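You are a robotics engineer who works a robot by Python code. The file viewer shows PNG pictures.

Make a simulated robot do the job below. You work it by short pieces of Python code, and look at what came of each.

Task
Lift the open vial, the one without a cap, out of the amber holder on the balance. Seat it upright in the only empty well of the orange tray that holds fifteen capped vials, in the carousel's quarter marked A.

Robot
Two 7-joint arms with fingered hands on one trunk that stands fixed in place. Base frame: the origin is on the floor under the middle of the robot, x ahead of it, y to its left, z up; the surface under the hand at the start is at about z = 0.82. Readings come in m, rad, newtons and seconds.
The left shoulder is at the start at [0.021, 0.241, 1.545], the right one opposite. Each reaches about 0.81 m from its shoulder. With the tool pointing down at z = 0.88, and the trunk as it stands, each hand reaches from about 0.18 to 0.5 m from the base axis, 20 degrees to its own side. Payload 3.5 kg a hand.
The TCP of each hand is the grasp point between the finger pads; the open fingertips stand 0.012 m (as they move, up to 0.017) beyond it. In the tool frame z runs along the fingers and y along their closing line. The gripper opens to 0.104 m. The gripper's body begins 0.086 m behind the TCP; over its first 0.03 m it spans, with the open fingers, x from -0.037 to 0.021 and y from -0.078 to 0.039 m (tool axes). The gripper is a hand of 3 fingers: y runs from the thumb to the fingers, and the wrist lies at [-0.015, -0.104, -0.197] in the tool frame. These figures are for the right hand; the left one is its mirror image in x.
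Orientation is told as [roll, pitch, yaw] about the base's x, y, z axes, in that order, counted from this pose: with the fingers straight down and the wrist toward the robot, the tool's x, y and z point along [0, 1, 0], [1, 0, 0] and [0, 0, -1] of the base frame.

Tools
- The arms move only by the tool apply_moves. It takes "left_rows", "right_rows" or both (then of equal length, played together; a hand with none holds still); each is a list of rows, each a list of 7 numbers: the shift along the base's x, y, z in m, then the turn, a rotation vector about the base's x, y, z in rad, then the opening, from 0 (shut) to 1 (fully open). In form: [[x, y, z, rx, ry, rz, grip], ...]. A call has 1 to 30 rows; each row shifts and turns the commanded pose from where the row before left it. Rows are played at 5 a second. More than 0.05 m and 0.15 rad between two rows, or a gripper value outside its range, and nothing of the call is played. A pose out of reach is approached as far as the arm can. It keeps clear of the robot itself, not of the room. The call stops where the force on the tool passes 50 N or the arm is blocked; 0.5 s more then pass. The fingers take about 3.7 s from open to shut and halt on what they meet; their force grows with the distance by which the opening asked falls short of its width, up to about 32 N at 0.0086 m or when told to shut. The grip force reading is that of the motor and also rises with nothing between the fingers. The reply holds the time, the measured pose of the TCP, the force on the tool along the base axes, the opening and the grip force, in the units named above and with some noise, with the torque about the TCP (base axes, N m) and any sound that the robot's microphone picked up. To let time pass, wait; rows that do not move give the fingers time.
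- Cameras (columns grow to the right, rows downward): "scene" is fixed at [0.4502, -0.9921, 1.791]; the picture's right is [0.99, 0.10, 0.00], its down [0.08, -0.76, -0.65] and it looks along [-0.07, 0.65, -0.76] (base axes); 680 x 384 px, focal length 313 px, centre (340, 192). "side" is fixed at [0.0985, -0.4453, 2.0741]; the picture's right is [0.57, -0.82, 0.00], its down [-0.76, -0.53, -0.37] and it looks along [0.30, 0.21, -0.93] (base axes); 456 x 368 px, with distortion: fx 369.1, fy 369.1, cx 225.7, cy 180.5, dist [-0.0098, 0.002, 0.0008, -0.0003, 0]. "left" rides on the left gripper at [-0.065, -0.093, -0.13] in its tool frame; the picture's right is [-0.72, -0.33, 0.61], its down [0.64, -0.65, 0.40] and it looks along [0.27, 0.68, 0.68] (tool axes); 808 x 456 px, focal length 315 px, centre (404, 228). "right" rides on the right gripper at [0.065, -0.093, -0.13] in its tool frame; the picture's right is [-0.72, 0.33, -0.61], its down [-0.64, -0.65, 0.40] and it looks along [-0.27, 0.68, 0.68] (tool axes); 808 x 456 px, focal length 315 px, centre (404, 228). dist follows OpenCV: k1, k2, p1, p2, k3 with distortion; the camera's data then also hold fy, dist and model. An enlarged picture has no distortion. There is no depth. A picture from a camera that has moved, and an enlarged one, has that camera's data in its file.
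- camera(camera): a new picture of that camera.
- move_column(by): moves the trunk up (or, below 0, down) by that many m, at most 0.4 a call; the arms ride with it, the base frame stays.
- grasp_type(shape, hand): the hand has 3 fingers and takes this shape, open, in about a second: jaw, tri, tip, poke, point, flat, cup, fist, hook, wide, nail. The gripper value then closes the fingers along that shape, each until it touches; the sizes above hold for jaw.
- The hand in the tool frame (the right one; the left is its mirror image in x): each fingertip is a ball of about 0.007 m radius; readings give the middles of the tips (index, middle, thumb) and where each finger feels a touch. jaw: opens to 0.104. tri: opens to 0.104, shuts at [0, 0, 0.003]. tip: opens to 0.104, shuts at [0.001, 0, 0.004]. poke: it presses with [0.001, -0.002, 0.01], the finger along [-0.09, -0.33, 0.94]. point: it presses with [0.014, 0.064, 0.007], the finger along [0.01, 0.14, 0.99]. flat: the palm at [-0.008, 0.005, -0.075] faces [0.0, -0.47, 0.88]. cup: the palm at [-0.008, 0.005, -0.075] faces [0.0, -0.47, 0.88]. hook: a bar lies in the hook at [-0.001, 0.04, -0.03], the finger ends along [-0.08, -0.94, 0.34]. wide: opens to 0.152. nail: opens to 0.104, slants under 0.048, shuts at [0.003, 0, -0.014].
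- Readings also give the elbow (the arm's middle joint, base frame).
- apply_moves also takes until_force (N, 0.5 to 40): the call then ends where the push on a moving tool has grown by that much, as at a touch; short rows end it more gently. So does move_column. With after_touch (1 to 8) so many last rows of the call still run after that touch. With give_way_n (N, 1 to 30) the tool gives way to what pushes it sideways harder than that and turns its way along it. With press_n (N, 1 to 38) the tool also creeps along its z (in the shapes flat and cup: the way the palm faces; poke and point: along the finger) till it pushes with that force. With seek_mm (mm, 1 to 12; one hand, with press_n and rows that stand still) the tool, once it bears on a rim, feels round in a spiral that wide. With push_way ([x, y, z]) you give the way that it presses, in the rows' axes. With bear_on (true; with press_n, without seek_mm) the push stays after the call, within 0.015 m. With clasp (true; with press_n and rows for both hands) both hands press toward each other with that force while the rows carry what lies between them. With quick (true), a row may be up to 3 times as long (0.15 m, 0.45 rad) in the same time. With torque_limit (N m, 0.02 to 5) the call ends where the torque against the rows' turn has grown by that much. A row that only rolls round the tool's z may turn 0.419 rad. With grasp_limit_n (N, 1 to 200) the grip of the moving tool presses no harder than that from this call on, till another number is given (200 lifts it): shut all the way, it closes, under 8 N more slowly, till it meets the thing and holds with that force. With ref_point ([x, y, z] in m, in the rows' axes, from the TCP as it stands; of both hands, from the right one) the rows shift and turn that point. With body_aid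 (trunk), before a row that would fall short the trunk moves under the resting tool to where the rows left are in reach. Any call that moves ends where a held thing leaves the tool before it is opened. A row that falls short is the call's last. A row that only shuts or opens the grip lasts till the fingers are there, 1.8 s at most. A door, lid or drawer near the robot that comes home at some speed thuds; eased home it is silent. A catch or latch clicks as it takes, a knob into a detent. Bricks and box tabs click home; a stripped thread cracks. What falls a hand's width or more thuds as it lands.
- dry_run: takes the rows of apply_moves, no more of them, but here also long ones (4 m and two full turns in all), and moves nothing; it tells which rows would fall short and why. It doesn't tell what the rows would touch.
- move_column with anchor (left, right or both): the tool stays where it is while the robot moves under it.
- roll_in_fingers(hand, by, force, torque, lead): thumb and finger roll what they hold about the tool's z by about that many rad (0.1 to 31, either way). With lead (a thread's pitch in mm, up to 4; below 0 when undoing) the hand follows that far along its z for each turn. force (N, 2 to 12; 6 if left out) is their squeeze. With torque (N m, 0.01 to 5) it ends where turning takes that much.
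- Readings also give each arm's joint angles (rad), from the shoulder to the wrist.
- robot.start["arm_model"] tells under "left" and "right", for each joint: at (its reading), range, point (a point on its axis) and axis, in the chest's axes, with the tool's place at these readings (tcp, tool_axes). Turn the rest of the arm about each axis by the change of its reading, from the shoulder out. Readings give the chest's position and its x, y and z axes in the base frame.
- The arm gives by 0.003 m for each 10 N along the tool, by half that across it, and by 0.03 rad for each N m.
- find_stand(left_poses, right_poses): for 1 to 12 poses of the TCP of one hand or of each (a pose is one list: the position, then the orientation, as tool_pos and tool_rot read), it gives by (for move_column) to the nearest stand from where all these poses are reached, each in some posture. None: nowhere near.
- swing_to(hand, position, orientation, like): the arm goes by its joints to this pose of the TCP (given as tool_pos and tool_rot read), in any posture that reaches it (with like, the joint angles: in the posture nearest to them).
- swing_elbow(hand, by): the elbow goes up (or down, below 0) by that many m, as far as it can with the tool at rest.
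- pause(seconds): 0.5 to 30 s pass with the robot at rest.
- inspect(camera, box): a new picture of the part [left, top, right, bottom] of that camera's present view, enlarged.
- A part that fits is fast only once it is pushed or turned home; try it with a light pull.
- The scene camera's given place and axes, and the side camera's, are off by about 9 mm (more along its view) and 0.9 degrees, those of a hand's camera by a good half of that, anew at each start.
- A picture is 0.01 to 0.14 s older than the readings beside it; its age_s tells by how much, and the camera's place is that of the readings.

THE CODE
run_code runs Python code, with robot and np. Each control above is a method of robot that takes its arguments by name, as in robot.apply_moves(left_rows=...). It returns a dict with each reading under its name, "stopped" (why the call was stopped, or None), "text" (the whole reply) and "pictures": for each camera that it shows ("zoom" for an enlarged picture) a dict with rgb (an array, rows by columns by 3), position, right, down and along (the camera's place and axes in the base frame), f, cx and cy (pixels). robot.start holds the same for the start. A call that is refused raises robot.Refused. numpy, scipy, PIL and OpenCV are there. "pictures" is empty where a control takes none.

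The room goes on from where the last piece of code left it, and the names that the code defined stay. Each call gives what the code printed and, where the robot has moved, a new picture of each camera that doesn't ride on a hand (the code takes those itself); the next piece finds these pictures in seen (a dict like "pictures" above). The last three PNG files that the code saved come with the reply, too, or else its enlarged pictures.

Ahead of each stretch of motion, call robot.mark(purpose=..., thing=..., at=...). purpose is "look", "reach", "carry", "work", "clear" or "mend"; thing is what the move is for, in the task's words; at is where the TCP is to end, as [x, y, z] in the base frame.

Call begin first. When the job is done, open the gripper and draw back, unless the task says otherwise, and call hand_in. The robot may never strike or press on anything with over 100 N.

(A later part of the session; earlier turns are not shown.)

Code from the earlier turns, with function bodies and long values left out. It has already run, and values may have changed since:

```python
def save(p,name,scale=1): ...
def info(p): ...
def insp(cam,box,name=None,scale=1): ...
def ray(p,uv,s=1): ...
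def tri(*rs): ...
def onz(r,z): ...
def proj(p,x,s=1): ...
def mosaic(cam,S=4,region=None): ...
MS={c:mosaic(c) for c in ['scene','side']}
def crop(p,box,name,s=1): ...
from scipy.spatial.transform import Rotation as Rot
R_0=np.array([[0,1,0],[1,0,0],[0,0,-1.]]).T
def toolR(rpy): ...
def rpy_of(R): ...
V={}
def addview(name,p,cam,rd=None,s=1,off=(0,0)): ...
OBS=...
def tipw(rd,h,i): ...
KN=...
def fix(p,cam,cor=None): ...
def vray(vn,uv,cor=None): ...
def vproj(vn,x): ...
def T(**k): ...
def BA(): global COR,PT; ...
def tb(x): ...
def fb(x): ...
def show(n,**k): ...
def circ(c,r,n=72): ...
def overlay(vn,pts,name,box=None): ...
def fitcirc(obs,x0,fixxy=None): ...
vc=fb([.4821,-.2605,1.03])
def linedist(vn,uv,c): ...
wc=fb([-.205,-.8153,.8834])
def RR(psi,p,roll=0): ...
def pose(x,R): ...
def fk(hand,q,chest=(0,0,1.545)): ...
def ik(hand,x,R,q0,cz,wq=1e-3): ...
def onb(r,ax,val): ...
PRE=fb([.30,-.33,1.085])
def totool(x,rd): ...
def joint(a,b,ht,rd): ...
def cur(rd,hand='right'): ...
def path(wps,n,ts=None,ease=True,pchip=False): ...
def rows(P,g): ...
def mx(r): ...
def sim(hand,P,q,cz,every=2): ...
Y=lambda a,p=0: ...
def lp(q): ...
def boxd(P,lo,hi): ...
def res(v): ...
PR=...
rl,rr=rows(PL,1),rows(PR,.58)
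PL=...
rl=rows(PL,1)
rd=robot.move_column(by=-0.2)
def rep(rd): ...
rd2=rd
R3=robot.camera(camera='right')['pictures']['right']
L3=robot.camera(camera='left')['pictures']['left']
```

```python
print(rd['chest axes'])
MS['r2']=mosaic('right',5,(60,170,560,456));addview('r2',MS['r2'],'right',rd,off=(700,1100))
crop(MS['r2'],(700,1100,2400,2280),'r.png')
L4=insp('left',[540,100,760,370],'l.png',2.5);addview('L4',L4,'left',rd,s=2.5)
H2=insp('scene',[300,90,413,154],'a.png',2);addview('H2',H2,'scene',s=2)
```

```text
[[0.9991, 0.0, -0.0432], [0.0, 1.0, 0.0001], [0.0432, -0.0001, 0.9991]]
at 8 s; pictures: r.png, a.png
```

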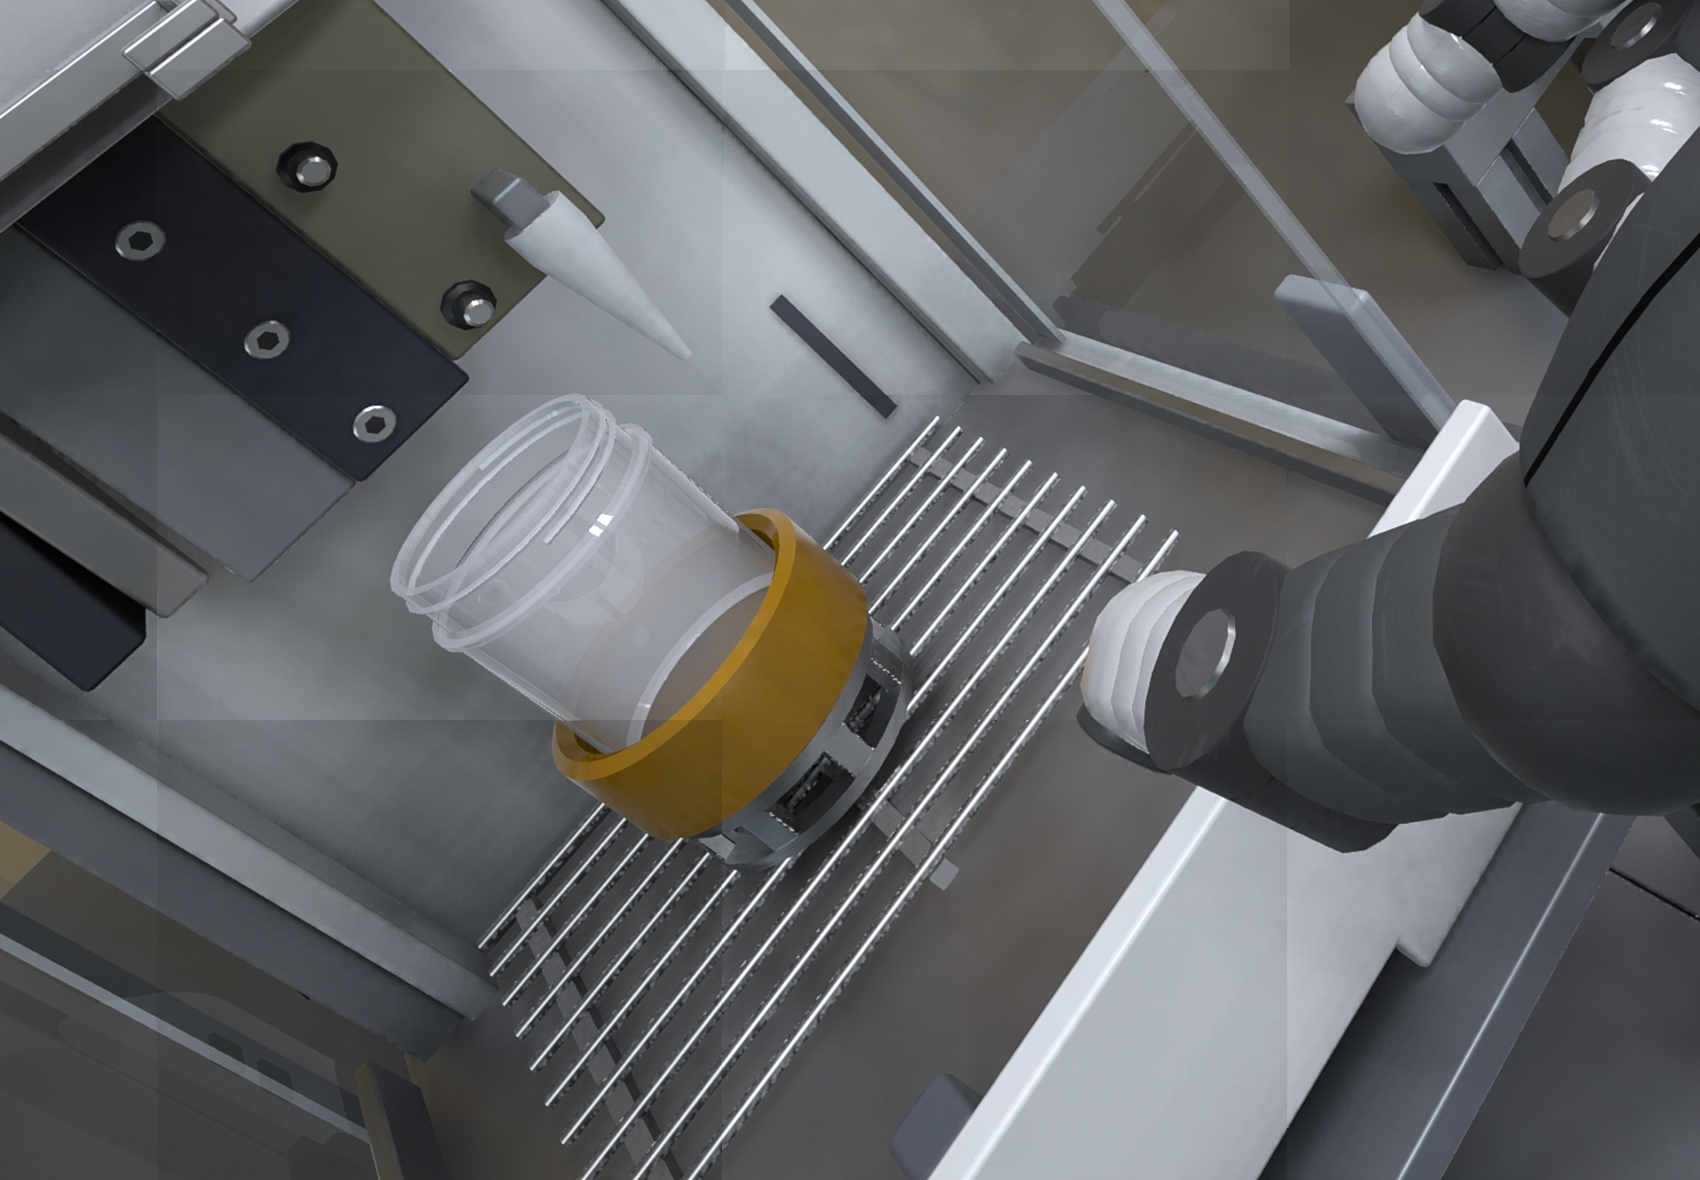

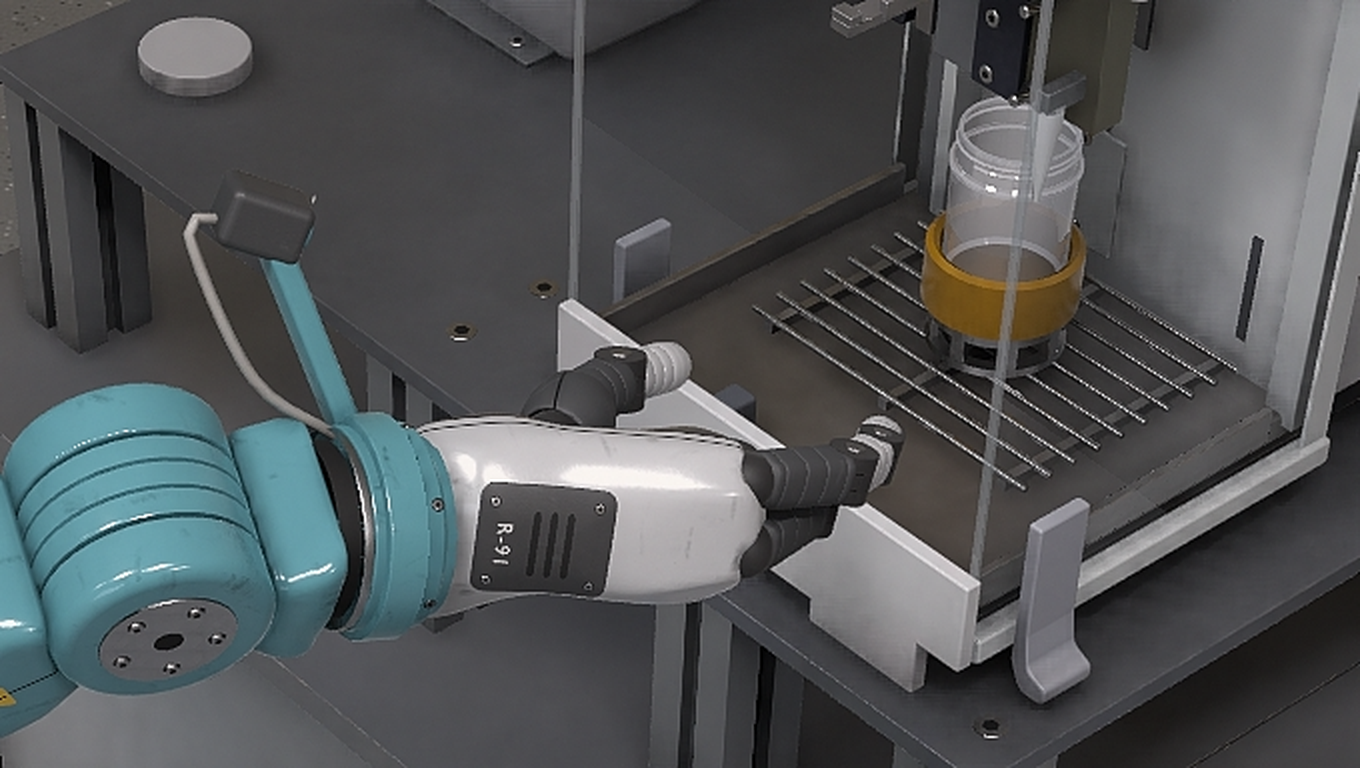

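```python
OBS['gFR'].update(r2=(1175,533),L3=(1401,277));OBS['gBR'].update(r2=(937,418));OBS['gFL'].update(L3=(1300,472))
OBS['s14'].update(L3=(1329,697));OBS['s15'].update(L3=(1243,658));OBS['s3'].update(R3=(1322,291))
OBS['bl']=dict(A3c=(355,335),B1=(617,363),r2=(375,424));OBS['bm']=dict(A3c=(380,112),r2=(267,340))
OBS['cone']=dict(A3c=(556,848),B1=(864,468),r2=(688,357));OBS['pl']=dict(A3c=(467,442),r2=(477,312));OBS['pu']=dict(A3c=(508,88),r2=(312,171))
KN+=[(tipw(rd2,'right',2),'H2',(668,365),.001),(tipw(rd2,'right',0),'r2',(1408,100),.0007)]
BA()
show('blue BL',A3c=(297,352),r2=(361,482));show('olive BR',A3c=(785,585),r2=(604,221))
h=fitcirc({'A3c':[(115,1010),(140,940),(190,888),(160,1105),(280,1178),(400,1200),(540,1192),(680,1140),(757,1040),(735,965)],'B1':[(543,520),(556,575),(610,625),(700,643),(790,617),(843,560),(853,500),(835,445)],'r2':[(552,755),(583,781),(630,768),(690,722),(750,655),(790,580),(795,535),(770,507),(737,514),(557,720)]},[*vc,.028])
rim=fitcirc({'A3c':[(245,560),(280,487),(380,432),(735,575),(690,520)],'r2':[(392,575),(410,530),(460,467),(520,415),(570,394),(591,415),(570,465),(520,525),(460,577),(410,597)]},[*vc[:2],1.078,.02])
fl=fitcirc({'A3c':[(208,665),(240,745),(330,805),(470,833),(620,812),(720,755),(750,690)],'B1':[(532,430),(555,475),(600,508),(660,518),(770,470),(797,410)],'r2':[(455,652),(500,635),(560,585),(620,517),(652,450)]},[*vc[:2],1.07,.02])
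bot=fitcirc({'A3c':[(197,1075),(260,1025),(355,993),(440,985),(560,1010),(660,1105)],'B1':[(592,540),(605,495),(635,468),(800,480),(822,530)],'r2':[(628,735),(638,695),(665,655),(700,615),(740,585),(772,572)]},[*vc[:2],1.01,.02],fl)
hb=fitcirc({'r2':[(660,838),(700,830),(760,785),(820,720),(860,650),(868,615)],'A1':[(562,293),(585,328),(640,342),(700,325),(720,295)]},[*vc[:2],1.01,.028],h)
for uv in [(470,658),(545,712),(660,452),(725,510)]: print('side',linedist('r2',uv,fl[:3]))
for n,a,b in [('iDIP',(877,429),(860,430)),('iPIP',(858,449),(918,377)),('tIP',(620,355),(762,702))]:
    x,e=T(H2=a,R3=b);print(n,'top',totool(x,rd2),e)
overlay('r2',[circ(x[:3],x[3]) for x in (h,rim,fl,bot,hb)],'r.png',(1100,1000))
```

```text
cost 1024.3248082259302 {'scene': array([ 0.001 ,  0.0056,  0.0031,  0.026 , -0.0055,  0.0257]), 'side': array([ 0.0044, -0.0229,  0.0102, -0.0217, -0.0087,  0.0089]), 'left': array([-0.0058,  0.0003,  0.0137, -0.0155,  0.028 , -0.0051]), 'right': array([ 0.0061,  0.0013,  0.0129, -0.0244, -0.0396, -0.0019])}
s1 [ 0.5202 -0.0087  0.9501] [0.0026, 0.001, 0.001, 0.0031]
s2 [ 0.7168 -0.1119  0.8512] [0.0004, 0.001, 0.0004, 0.0006]
s3 [ 0.7862 -0.3178  0.8515] [0.0025, 0.0035, 0.0032, 0.0037, 0.0081]
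s4 [ 0.6607 -0.2261  0.8215] [0.0004, 0.0005, 0.0005, 0.0003]
s5 [ 0.8104 -0.3784  0.8199] [0.0011, 0.0011, 0.0023, 0.0032]
s6 [ 0.6753 -0.4014  0.8253] [0.0013, 0.0008, 0.0019, 0.0019]
s7 [ 0.5186 -0.2357  0.8257] [0.0004, 0.0008, 0.001]
s8 [ 0.693  -0.1734  0.8659] [0.0, 0.0009, 0.0004, 0.0006]
s9 [ 0.713  -0.1741  0.8654] [0.0001, 0.0012, 0.0005, 0.0008]
s10 [ 0.3567 -0.2082  0.8382] [0.0004, 0.0008, 0.0011]
s11 [ 0.4335 -0.286   0.8351] [0.0002, 0.0013, 0.0014]
s12 [ 0.6989 -0.5385  0.9166] [0.0006, 0.0008, 0.0009]
s13 [ 0.2533 -0.2584  0.8219] [0.0004, 0.001, 0.0012]
s14 [0.3201 0.203  0.9517] [0.0003, 0.0012, 0.0011]
s15 [0.3493 0.233  0.9516] [0.0003, 0.0013, 0.0012]
gFL [0.431  0.1641 0.9934] [0.0004, 0.0005, 0.0008]
gFR [0.5276 0.0662 0.9924] [0.0006, 0.0012, 0.003, 0.0029]
gBR [0.6025 0.1409 0.9928] [0.0019, 0.0022, 0.004]
c01 [ 0.528  -0.6097  0.9164] [0.0001, 0.0003, 0.0002]
c14 [ 0.4567 -0.752   0.9164] [0.0005, 0.0013, 0.001]
c15 [ 0.4918 -0.7874  0.9159] [0.0007, 0.0015, 0.0013]
c04 [ 0.6335 -0.7177  0.9162] [0.0, 0.0]
c09 [ 0.4564 -0.6805  0.9165] [0.0004, 0.0004]
c10 [ 0.492  -0.7165  0.9164] [0.0005, 0.0005]
bs [ 0.6971 -0.7678  0.9188] [0.0001, 0.0001]
bs2 [ 0.699  -0.6091  0.915 ] [0.0007, 0.0013, 0.0011]
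bl [0.5061 0.141  1.1046] [0.0005, 0.0005, 0.0004]
bm [0.5064 0.1412 1.125 ] [0.0004, 0.0004]
cone [0.5245 0.1071 1.0784] [0.0001, 0.0001, 0.0001]
pl [0.5147 0.1189 1.1084] [0.0003, 0.0003]
pu [0.5154 0.1189 1.1404] [0.0004, 0.0004]
A2 (787, 192) [791.6947 165.1606]
A2 (1238, 222) [1248.2847  189.0486]
sd (313, 251) [311.8046 242.1172]
sd (436, 131) [432.2509 120.0384]
sc (227, 675) [229.7463 674.3924]
sc (412, 701) [415.0887 696.4237]
r0 (1708, 845) [1688.8962  831.3179]
r0 (1778, 912) [1759.6784  895.1963]
L0 (781, 415) [776.9596 422.9269]
L0 (745, 450) [739.0652 457.8935]
H2 (668, 365) [681.0205 367.881 ]
r2 (1408, 100) [1390.2277   95.7198]
blue BL [ 0.4589 -0.2503  1.099 ] [0.0003, 0.0003]
olive BR [ 0.4621 -0.3034  1.1008] [0.0003, 0.0003]
[ 0.4736 -0.2594  1.0329] 0.0281 0.0014
[ 0.4731 -0.2599  1.078 ] 0.0217 0.0023
[ 0.4747 -0.2599  1.0652] 0.0231 0.0011
[ 0.4748 -0.259   1.0221] 0.0207 0.0021
[ 0.4731 -0.2599  1.0138] 0.0284 0.0028
side 0.022876815630573026
side 0.023083144607213328
side -0.020728381429667587
side -0.020150623847906862
iDIP top [ 0.0085  0.0371 -0.0154] [0.0004, 0.0004]
iPIP top [ 0.0104  0.0408 -0.0381] [0.0003, 0.0003]
tIP top [ 0.0113 -0.0449 -0.0299] [0.0013, 0.0013]
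at 8 s; pictures: r.png
```

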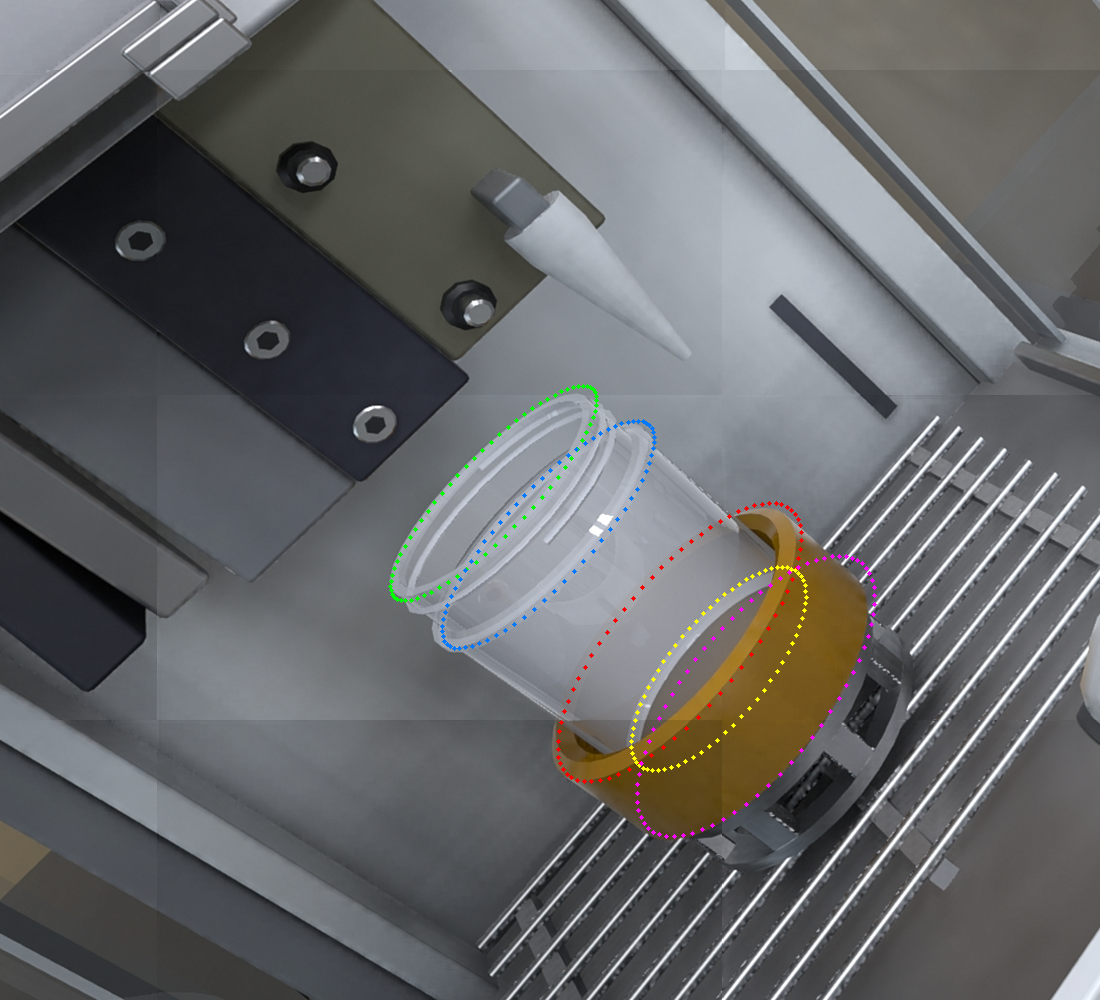

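```python
del OBS['s3']['R3'];OBS['s5'].update(R3=(1322,291))
BA()
def measure():
    global h,rim,fl,bot,hb
    show('blue BL',A3c=(297,352),r2=(361,482));show('olive BR',A3c=(785,585),r2=(604,221));print('cone',tb(PT['cone']))
    h=fitcirc({'A3c':[(115,1010),(140,940),(190,888),(160,1105),(280,1178),(400,1200),(540,1192),(680,1140),(757,1040),(735,965)],'B1':[(543,520),(556,575),(610,625),(700,643),(790,617),(843,560),(853,500),(835,445)],'r2':[(552,755),(583,781),(630,768),(690,722),(750,655),(790,580),(795,535),(770,507),(737,514),(557,720)]},[*vc,.028])
    rim=fitcirc({'A3c':[(245,560),(280,487),(380,432),(735,575),(690,520)],'r2':[(392,575),(410,530),(460,467),(520,415),(570,394),(591,415),(570,465),(520,525),(460,577),(410,597)]},[*vc[:2],1.078,.02])
    fl=fitcirc({'A3c':[(208,665),(240,745),(330,805),(470,833),(620,812),(720,755),(750,690)],'B1':[(532,430),(555,475),(600,508),(660,518),(770,470),(797,410)],'r2':[(455,652),(500,635),(560,585),(620,517),(652,450)]},[*vc[:2],1.07,.02])
    bot=fitcirc({'A3c':[(197,1075),(260,1025),(355,993),(440,985),(560,1010),(660,1105)],'B1':[(592,540),(605,495),(635,468),(800,480),(822,530)],'r2':[(628,735),(638,695),(665,655),(700,615),(740,585),(772,572)]},[*vc[:2],1.01,.02],fl)
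    hb=fitcirc({'r2':[(660,838),(700,830),(760,785),(820,720),(860,650),(868,615)],'A1':[(562,293),(585,328),(640,342),(700,325),(720,295)]},[*vc[:2],1.01,.028],h)
    for uv in [(470,658),(545,712),(660,452),(725,510)]: print('side',linedist('r2',uv,fl[:3]))
    for uv in [(200,860),(190,1000),(722,830),(700,990)]: print('side',linedist('A3c',uv,fl[:3]))
measure()
for n,a,b in [('iDIP',(877,429),(860,430)),('iPIP',(858,449),(918,377)),('tIP',(620,355),(762,702))]:
    x,e=T(H2=a,R3=b);print(n,'top',totool(x,rd2),e)
overlay('r2',[circ(x[:3],x[3]) for x in (h,rim,fl,bot,hb)],'r.png',(1100,1000))
```

```text
cost 58.89384367455991 {'scene': array([-0.0063, -0.0043, -0.0108,  0.0143,  0.0084,  0.008 ]), 'side': array([-0.0002, -0.0043, -0.0002, -0.0012,  0.0003, -0.0035]), 'left': array([ 0.0001,  0.0059,  0.0045,  0.0029, -0.0061, -0.0175]), 'right': array([-0.0034,  0.0041,  0.0052, -0.0016, -0.0055, -0.0078])}
s1 [ 0.5286 -0.0053  0.946 ] [0.0011, 0.0006, 0.0002, 0.0005]
s2 [ 0.7322 -0.1084  0.8516] [0.0003, 0.0003, 0.0002, 0.0002]
s3 [ 0.8073 -0.3141  0.8515] [0.0002, 0.0004, 0.0003, 0.0002]
s4 [ 0.6765 -0.2247  0.8219] [0.0002, 0.0004, 0.0002, 0.0002]
s5 [ 0.8315 -0.378   0.8218] [0.0, 0.0001, 0.0002, 0.0004, 0.0002]
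s6 [ 0.6934 -0.402   0.8249] [0.0002, 0.0003, 0.0001, 0.0002]
s7 [ 0.5313 -0.2366  0.8248] [0.0002, 0.0002, 0.0001]
s8 [ 0.7077 -0.171   0.8671] [0.0, 0.0003, 0.0002, 0.0002]
s9 [ 0.7279 -0.1715  0.8671] [0.0001, 0.0003, 0.0001, 0.0003]
s10 [ 0.3668 -0.2101  0.8339] [0.0001, 0.0001, 0.0002]
s11 [ 0.4453 -0.2878  0.832 ] [0.0001, 0.0003, 0.0003]
s12 [ 0.7135 -0.5416  0.9242] [0.0001, 0.0003, 0.0002]
s13 [ 0.2633 -0.2636  0.8219] [0.0003, 0.0004, 0.0003]
s14 [0.3259 0.2056 0.9463] [0.0001, 0.0002, 0.0001]
s15 [0.3554 0.2366 0.9462] [0.0002, 0.0002, 0.0]
gFL [0.4374 0.1667 0.9915] [0.0004, 0.0008, 0.0005]
gFR [0.5358 0.069  0.9909] [0.0003, 0.0005, 0.0003, 0.0005]
gBR [0.6118 0.1448 0.9913] [0.0001, 0.0002, 0.0002]
c01 [ 0.5405 -0.6145  0.9202] [0.0002, 0.0001, 0.0002]
c14 [ 0.4688 -0.7589  0.9203] [0.0002, 0.0001, 0.0002]
c15 [ 0.5048 -0.7948  0.9203] [0.0002, 0.0002, 0.0001]
c04 [ 0.6489 -0.7228  0.9203] [0.0, 0.0]
c09 [ 0.4686 -0.6866  0.9202] [0.0001, 0.0001]
c10 [ 0.5049 -0.7226  0.9202] [0.0001, 0.0001]
bs [ 0.7138 -0.7731  0.924 ] [0.0001, 0.0001]
bs2 [ 0.7137 -0.6131  0.924 ] [0.0001, 0.0001, 0.0]
bl [0.5104 0.1449 1.1049] [0.0002, 0.0004, 0.0003]
bm [0.5103 0.1454 1.1258] [0.0, 0.0]
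cone [0.53   0.111  1.0784] [0.0001, 0.0001, 0.0001]
pl [0.5194 0.1233 1.109 ] [0.0001, 0.0001]
pu [0.5192 0.123  1.1419] [0.0002, 0.0002]
A2 (787, 192) [789.8933 190.6315]
A2 (1238, 222) [1239.0056  225.777 ]
sd (313, 251) [315.1267 247.3597]
sd (436, 131) [434.8952 131.0755]
sc (227, 675) [227.7491 674.8369]
sc (412, 701) [409.9894 700.2471]
r0 (1708, 845) [1703.7324  845.1332]
r0 (1778, 912) [1769.7803  907.279 ]
L0 (781, 415) [781.3642 417.8035]
L0 (745, 450) [745.3314 451.1438]
H2 (668, 365) [666.0528 368.0718]
r2 (1408, 100) [1412.7089  105.4204]
blue BL [ 0.4652 -0.2504  1.099 ] [0.0, 0.0]
olive BR [ 0.4683 -0.3046  1.1019] [0.0001, 0.0001]
cone [ 0.4532 -0.2963  1.0784]
[ 0.4815 -0.2606  1.0309] 0.0284 0.0013
[ 0.4803 -0.2608  1.0775] 0.0218 0.0019
[ 0.4819 -0.2604  1.0644] 0.0234 0.0015
[ 0.4831 -0.2603  1.019 ] 0.0215 0.0009
[ 0.4814 -0.2609  1.0107] 0.0286 0.0014
side 0.022592879319907413
side 0.02250267971893206
side -0.022206585667698054
side -0.021959467643003983
side 0.02204654861991958
side 0.021583803901911752
side -0.02287888878338513
side -0.022899495470540432
iDIP top [ 0.0101  0.0408 -0.0111] [0.0004, 0.0004]
iPIP top [ 0.0125  0.0448 -0.0349] [0.0004, 0.0004]
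tIP top [ 0.0087 -0.0455 -0.0178] [0.0002, 0.0002]
at 8 s; pictures: r.png
```

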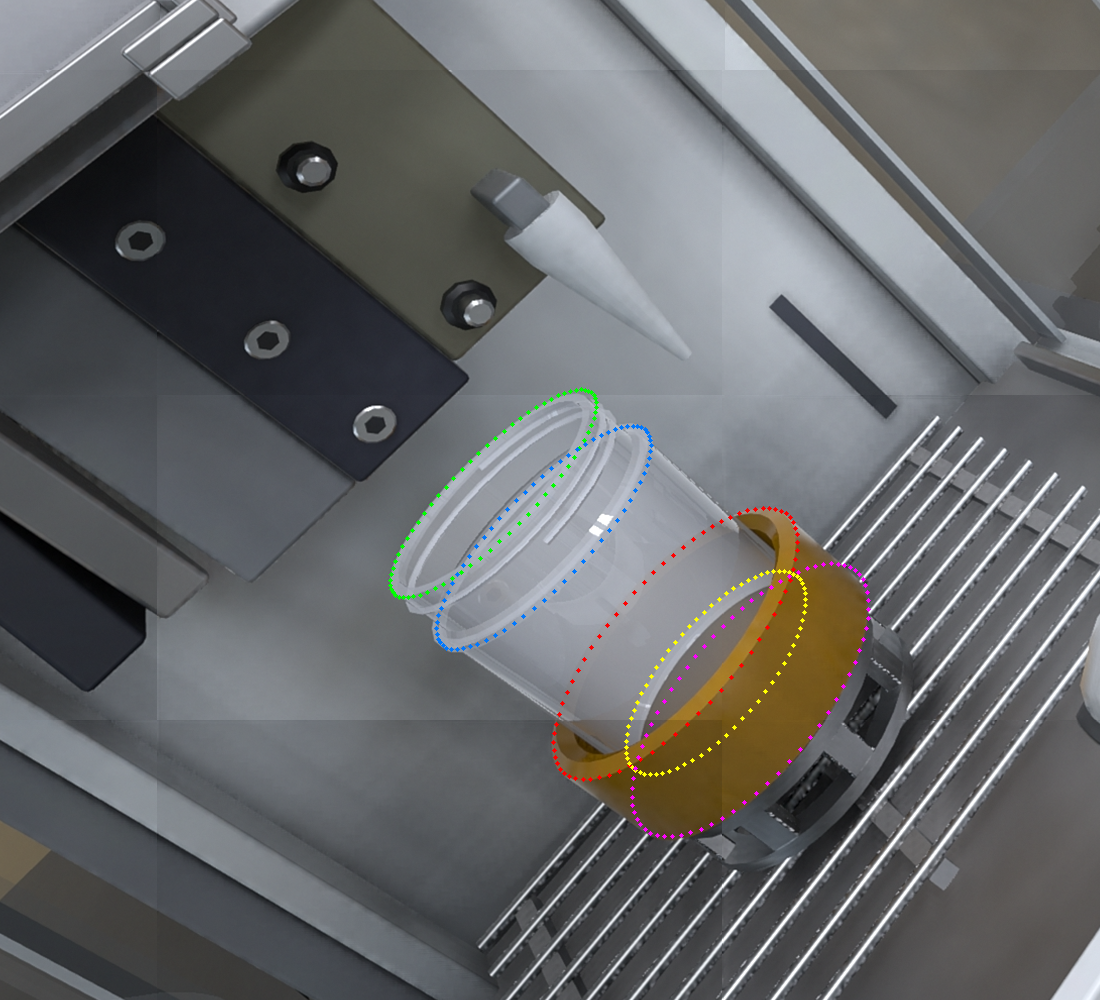

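```python
def chain(pts):
    return np.vstack([np.linspace(a,b,9) for a,b in zip(pts[:-1],pts[1:])])
def handpts(w=.044):
    d=(w-.044)/2
    return np.vstack([chain([(0,.029+d,.0043,.007),(.0015,.037+.5*d,-.012,.0085),(.004,.044+.1*d,-.035,.009),(.012,.028,-.077,.011)]),
     chain([(.0007,-.030-d,.003,.0078),(.0005,-.040-.7*d,-.017,.009),(0,-.047,-.05,.012),(0,-.04,-.1,.018)]),
     chain([(-.016,.028,-.077,.011),(-.011,.034,-.030,.009),(-.010,.0056,-.031,.008),(-.009,-.003,-.047,.007)]),
     chain([(-.023,.024,-.092,.014),(-.023,-.03,-.13,.015)])])
G=np.array([0,-.0005,.0036])
def place(c,R,w=.044):
    H=handpts(w);return tb(np.array(c)+(H[:,:3]-G)@R.T),H[:,3]
cone=np.array([[.4532,-.2963,1.0784+t,.0008+.0045*min(1,t/.025)] for t in np.linspace(0,.04,21)])
VC=np.array([.4816,-.2606])
def cyl(P,c,r,top):
    d=np.c_[np.linalg.norm(P[:,:2]-c,axis=1)-r,P[:,2]-top];return np.linalg.norm(np.maximum(d,0),axis=1)+np.minimum(d.max(1),0)
wt=fitcirc({'C1':[(206,412),(222,368),(270,345),(310,362),(334,412),(225,460),(270,479)],'D1':[(393,900),(415,840),(480,809),(550,840),(584,915),(560,980),(497,1006),(425,975)]},[*wc,.023])
W=tb(wt[:3]);cr=tb(show('cruc1',C1=(91,553),D2=(650,840)));bc=tb(show('blue corner',C1=(106,464),D2=(470,715)))
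show('blue corner2',C1=(267,686),D2=(975,624))
def trayclr(c,R,w=.044):
    P,r=place(c,R,w)
    return dict(nb=min((cyl(P,tb(PT[n])[:2],.0236,.921)-r).min() for n in('c09','c14')),blue=(boxd(P,[-.5,-1,.8],[bc[0],bc[1],bc[2]])-r).min(),cru=(cyl(P,cr[:2],.019,cr[2])-r).min(),tray=(boxd(P,[W[0]-.03,-1,.8],[0,W[1]+.033,W[2]])-r).min())
for p in (10,15,20,25,30,35):
    for phi in (15,25,35):
        R=RR(45+phi,p);best=None
        for z in np.arange(1.058,1.036,-.001):
            m=1
            for du,dw,dz in [(0,0,.017)]+[(-t,-.005*min(1,t/.015),.017) for t in np.arange(0,.06,.003)]:
                P,r=place(fb([VC[0]+du,VC[1]+dw,z+dz]),R)
                m=min(m,(np.linalg.norm(P[:,None]-cone[None,:,:3],axis=2)-r[:,None]-cone[None,:,3]).min())
            if m>.003: best=z;break
        cam=tb(fb([*VC,1.064])+R@(np.array([.068,-.1,-.137])-G))
        print(p,phi,'max h',None if best is None else round(best-1.017,3),'cam',cam.round(3),'fork',boxd(cam,[.365,-.287,1.163],[.45,-.234,1.176]).round(3),'glass',boxd(cam,[.363,-.166,1],[.55,-.155,1.4]).round(3))
for p in (10,15,20,25,30,35,40):
    o=[]
    for psi in (0,-6,-9,-12):
        for z in np.arange(.94,.885,-.001):
            c=trayclr([*wt[:2],z],RR(psi,p))
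            if min(c['blue'],c['cru'],c['tray'])<.002: break
        o.append((psi,round(float(z+.001-.8593),3),round(float(c['nb']),4)))
    print(p,o)
```

```text
[-0.205  -0.8167  0.8846] 0.0239 0.0006
cruc1 [-0.2891 -0.8181  0.9091] [0.0001, 0.0001]
blue corner [-0.2657 -0.7967  0.9027] [0.0006, 0.0006]
blue corner2 [-0.2663 -0.8877  0.8971] [0.0003, 0.0003]
10 15 max h 0.031 cam [ 0.334 -0.197  1.155] fork 0.049 glass 0.043
10 25 max h 0.031 cam [ 0.325 -0.224  1.155] fork 0.042 glass 0.069
10 35 max h 0.03 cam [ 0.321 -0.252  1.155] fork 0.045 glass 0.096
15 15 max h 0.03 cam [ 0.342 -0.195  1.166] fork 0.045 glass 0.036
15 25 max h 0.03 cam [ 0.332 -0.22   1.166] fork 0.035 glass 0.062
15 35 max h 0.029 cam [ 0.328 -0.247  1.166] fork 0.037 glass 0.088
20 15 max h 0.029 cam [ 0.351 -0.193  1.176] fork 0.044 glass 0.029
20 25 max h 0.029 cam [ 0.341 -0.216  1.176] fork 0.03 glass 0.055
20 35 max h 0.028 cam [ 0.335 -0.242  1.176] fork 0.03 glass 0.08
25 15 max h 0.021 cam [ 0.361 -0.19   1.185] fork 0.045 glass 0.024
25 25 max h 0.027 cam [ 0.35  -0.212  1.185] fork 0.028 glass 0.048
25 35 max h 0.026 cam [ 0.344 -0.236  1.185] fork 0.023 glass 0.072
30 15 max h None cam [ 0.371 -0.187  1.193] fork 0.05 glass 0.021
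30 25 max h 0.023 cam [ 0.36  -0.208  1.193] fork 0.032 glass 0.042
30 35 max h 0.024 cam [ 0.353 -0.229  1.193] fork 0.022 glass 0.064
35 15 max h None cam [ 0.382 -0.184  1.2  ] fork 0.055 glass 0.018
35 25 max h None cam [ 0.371 -0.203  1.2  ] fork 0.04 glass 0.037
35 35 max h 0.021 cam [ 0.362 -0.223  1.2  ] fork 0.027 glass 0.057
10 [(0, 0.061, 0.0056), (-6, 0.059, 0.0026), (-9, 0.059, 0.0011), (-12, 0.057, -0.0003)]
15 [(0, 0.056, 0.0055), (-6, 0.055, 0.0025), (-9, 0.054, 0.0011), (-12, 0.053, -0.0004)]
20 [(0, 0.052, 0.0055), (-6, 0.05, 0.0025), (-9, 0.05, 0.001), (-12, 0.049, -0.0004)]
25 [(0, 0.047, 0.0054), (-6, 0.046, 0.0024), (-9, 0.045, 0.0009), (-12, 0.045, -0.0005)]
30 [(0, 0.042, 0.0053), (-6, 0.042, 0.0023), (-9, 0.041, 0.0009), (-12, 0.04, -0.0006)]
35 [(0, 0.038, 0.0052), (-6, 0.037, 0.0022), (-9, 0.036, 0.0008), (-12, 0.036, -0.0006)]
40 [(0, 0.036, 0.0052), (-6, 0.036, 0.0022), (-9, 0.036, 0.0007), (-12, 0.036, -0.0007)]
at 8 s; pictures: none, as the robot has not moved
```

```python
RG=RR(66,22)
def tcp_for(c,R): return np.array(c)-R@G
GC=fb([*VC,1.0452]);XG=tcp_for(GC,RG);print(XG,tb(XG))
PA=path([cur(rd),(fb([.335,-.295,1.072]),RR(65.5,18)),(fb([.39,-.279,1.055]),RG),(XG+fb([-.03,-.009,.001]),RG)],10)
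ra=rows(PA,.58);print(mx(ra))
for x,R in PA:
    P,r=place(x+R@G,R,.06);print(tb(x).round(3),'glassR',(boxd(P,[.36,-.372,.9],[.55,-.358,1.4])-r).min().round(3))
full=PA+[(XG,RG),(XG+[0,0,.017],RG)]+[(XG+fb([-t,-.005,.017]),RG) for t in(.03,.06,.1,.14)]
print(robot.dry_run(right_rows=rows(full,.58))['text'])
o,d=vray('H2',(265,217));c0=V['R3']['p']['position'];print('cam body',totool(o+d*((c0-o)@d),rd))
```

```text
[0.5239 0.153  1.0465] [ 0.4787 -0.2623  1.0465]
(np.float64(0.0221), np.float64(0.029))
[ 0.299 -0.33   1.085] glassR 0.037
[ 0.305 -0.323  1.083] glassR 0.031
[ 0.314 -0.313  1.08 ] glassR 0.024
[ 0.327 -0.301  1.075] glassR 0.022
[ 0.343 -0.291  1.069] glassR 0.02
[ 0.362 -0.284  1.063] glassR 0.015
[ 0.383 -0.28   1.057] glassR 0.016
[ 0.404 -0.277  1.053] glassR 0.019
[ 0.423 -0.274  1.05 ] glassR 0.018
[ 0.439 -0.273  1.048] glassR 0.015
[ 0.449 -0.271  1.048] glassR 0.017
every row is in reach
right fingertips at the last pose, as now bent (base frame): [[0.464, 0.04, 1.061], [0.407, 0.01, 1.072], [0.395, 0.069, 1.062]]
cam body [ 0.0667 -0.1077 -0.1388]
at 8 s; pictures: scene, side
```

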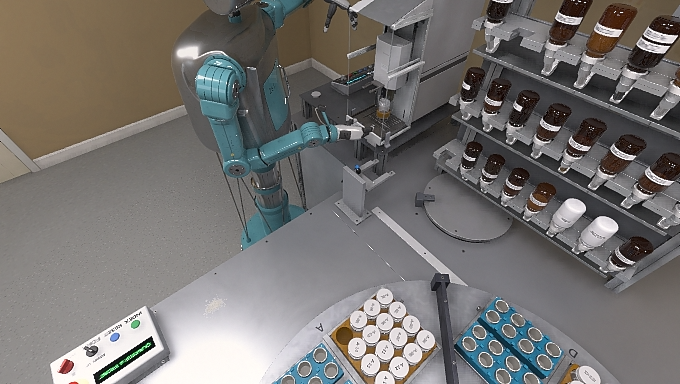

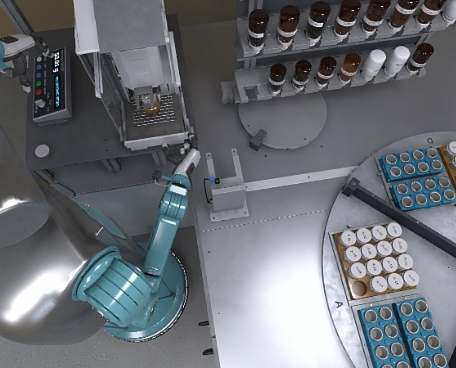

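```python
PA=path([cur(rd),(fb([.335,-.292,1.072]),RR(65.5,18)),(fb([.39,-.275,1.055]),RG),(XG+fb([-.03,-.007,.001]),RG)],12)
robot.mark(purpose='reach',thing='open vial',at=[float(a) for a in XG])
rd=robot.apply_moves(right_rows=rows(PA,.58));rep(rd);print('err',tb(cur(rd)[0]-PA[-1][0]),np.degrees(Rot.from_matrix(cur(rd)[1]@RG.T).as_rotvec()))
rd3=rd
R4=insp('right',[160,210,560,436]);addview('R4',R4,'right',rd,s=2)
overlay('R4',[circ(x[:3],x[3]) for x in (h,rim,fl)]+[np.array([PT[n] for n in('cone','bl','bm','pl','gBR')]),np.array([tipw(rd,'right',i) for i in range(3)])],'r.png')
H3=insp('scene',[315,80,428,144],'a.png',2);addview('H3',H3,'scene',s=2)
```

```text
stopped None t 12.4 base [0.5082 0.1275 1.0473] bench [ 0.4495 -0.2692  1.0473] rpy [ 67.95   0.06 -24.01]
   left_tool_pos [0.3234, 0.3035, 1.2954]
   left_force [-0.7, -0.5, 0.7]
   right_force [-0.1, -0.4, -0.3]
   right_ft_torque [-0.04, -0.03, 0.01]
   right_grip_width 0.0596
   right_grasp_force 0.0
   right_shape tip
   right_fingertips [[-0.0003, 0.0364, 0.0043], [-0.0092, -0.003, -0.047], [0.0007, -0.0381, 0.0028]]
   right_joint angles [0.546, 0.089, -1.065, 1.571, -0.426, -0.768, 2.288]
   right_elbow [0.1903, -0.2417, 1.0849]
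   right joints allow a turn about the tool's z of [1.396, -0.524]
   chest position [0.0152, -0.0005, 1.3452]
err [ 0.0008  0.0001 -0.0002] [-0.0198  0.0715 -0.0069]
at 12 s; pictures: scene, side, r.png, a.png
```

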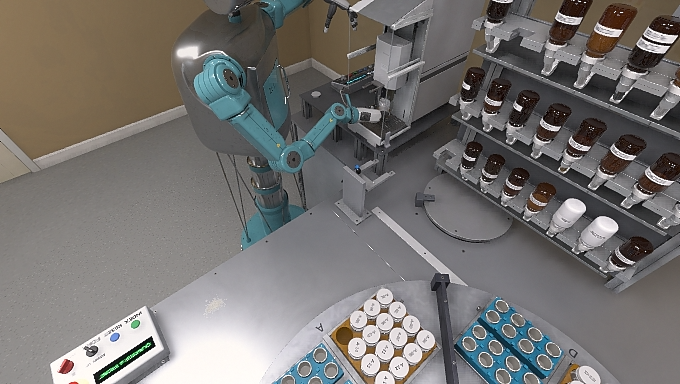

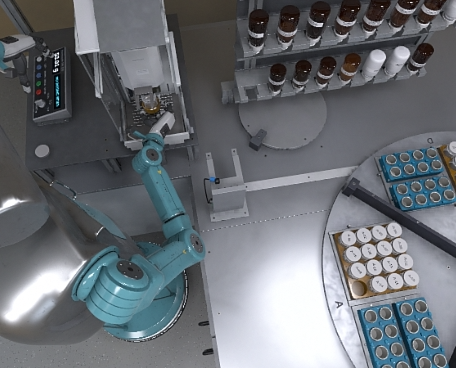

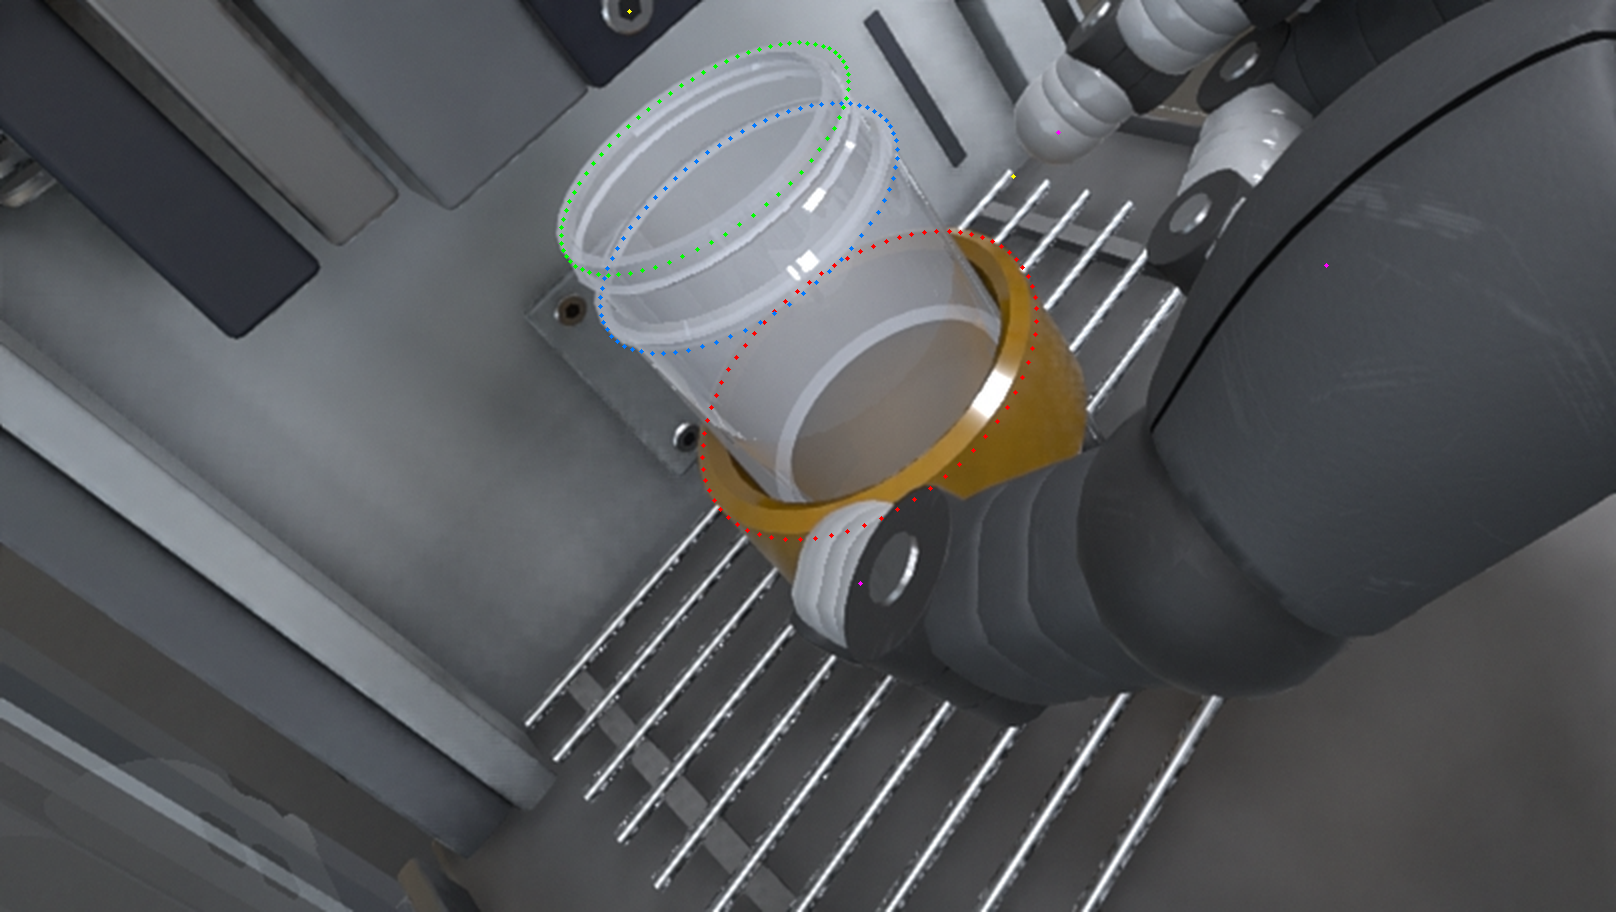

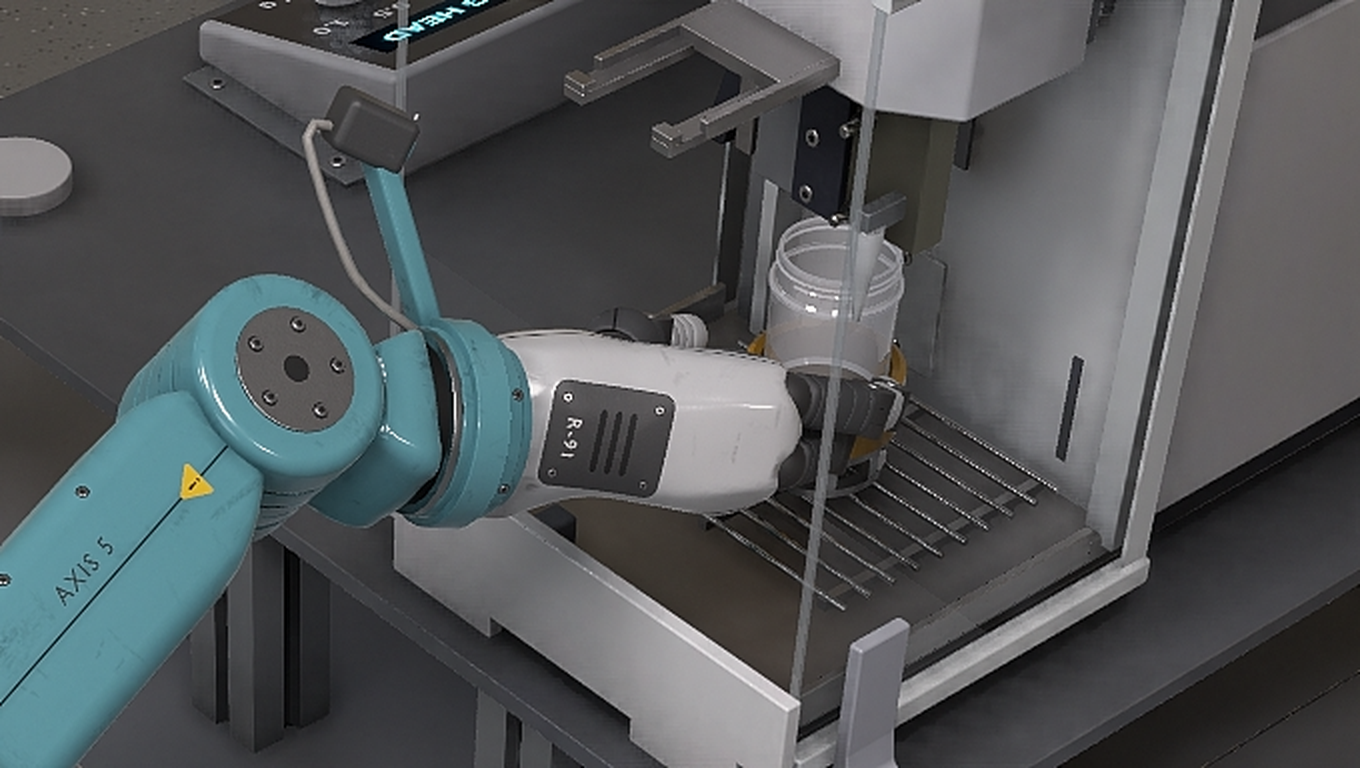

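```python
PB=path([cur(rd),(XG,RG)],5)
robot.mark(purpose='reach',thing='open vial',at=[float(a) for a in XG])
rd=robot.apply_moves(right_rows=rows(PB,[.58,.58,.58,.55,.52])+[[0,0,0,0,0,0,0]],grasp_limit_n=6);rep(rd);print('err',tb(cur(rd)[0]-XG))
rd4=rd
R5=insp('right',[200,170,600,396]);addview('R5',R5,'right',rd,s=2)
overlay('R5',[circ(x[:3],x[3]) for x in (h,rim,fl)]+[np.array([PT[n] for n in('cone','bl','bm','pl','gBR')]),np.array([tipw(rd,'right',i) for i in range(3)])],'r.png')
B2=insp('side',[112,75,188,136],'b.png',3)
```

```text
stopped None t 15.2 base [0.5242 0.1541 1.0439] bench [ 0.4796 -0.2617  1.0439] rpy [ 67.95   0.06 -24.01]
   left_tool_pos [0.3234, 0.3035, 1.2954]
   left_force [0.8, 0.5, 0.0]
   right_force [-0.7, -0.3, 1.0]
   right_ft_torque [0.03, -0.01, -0.01]
   right_grip_width 0.0357
   right_grasp_force 5.8
   right_shape tip
   right_fingertips [[-0.0002, 0.0253, 0.0044], [-0.0088, -0.0032, -0.0531], [-0.0003, -0.0283, 0.003]]
   right_touch [[-0.0006, 0.021, 0.0024], None, [-0.0001, -0.0221, 0.0051]]
   right_joint angles [0.595, -0.003, -1.072, 1.429, -0.452, -0.735, 2.32]
   right_elbow [0.2045, -0.2146, 1.095]
   right joints allow a turn about the tool's z of [1.047, -0.524]
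   chest position [0.0152, -0.0005, 1.3445]
err [ 0.001   0.0006 -0.0026]
at 15 s; pictures: scene, side, r.png, b.png
```

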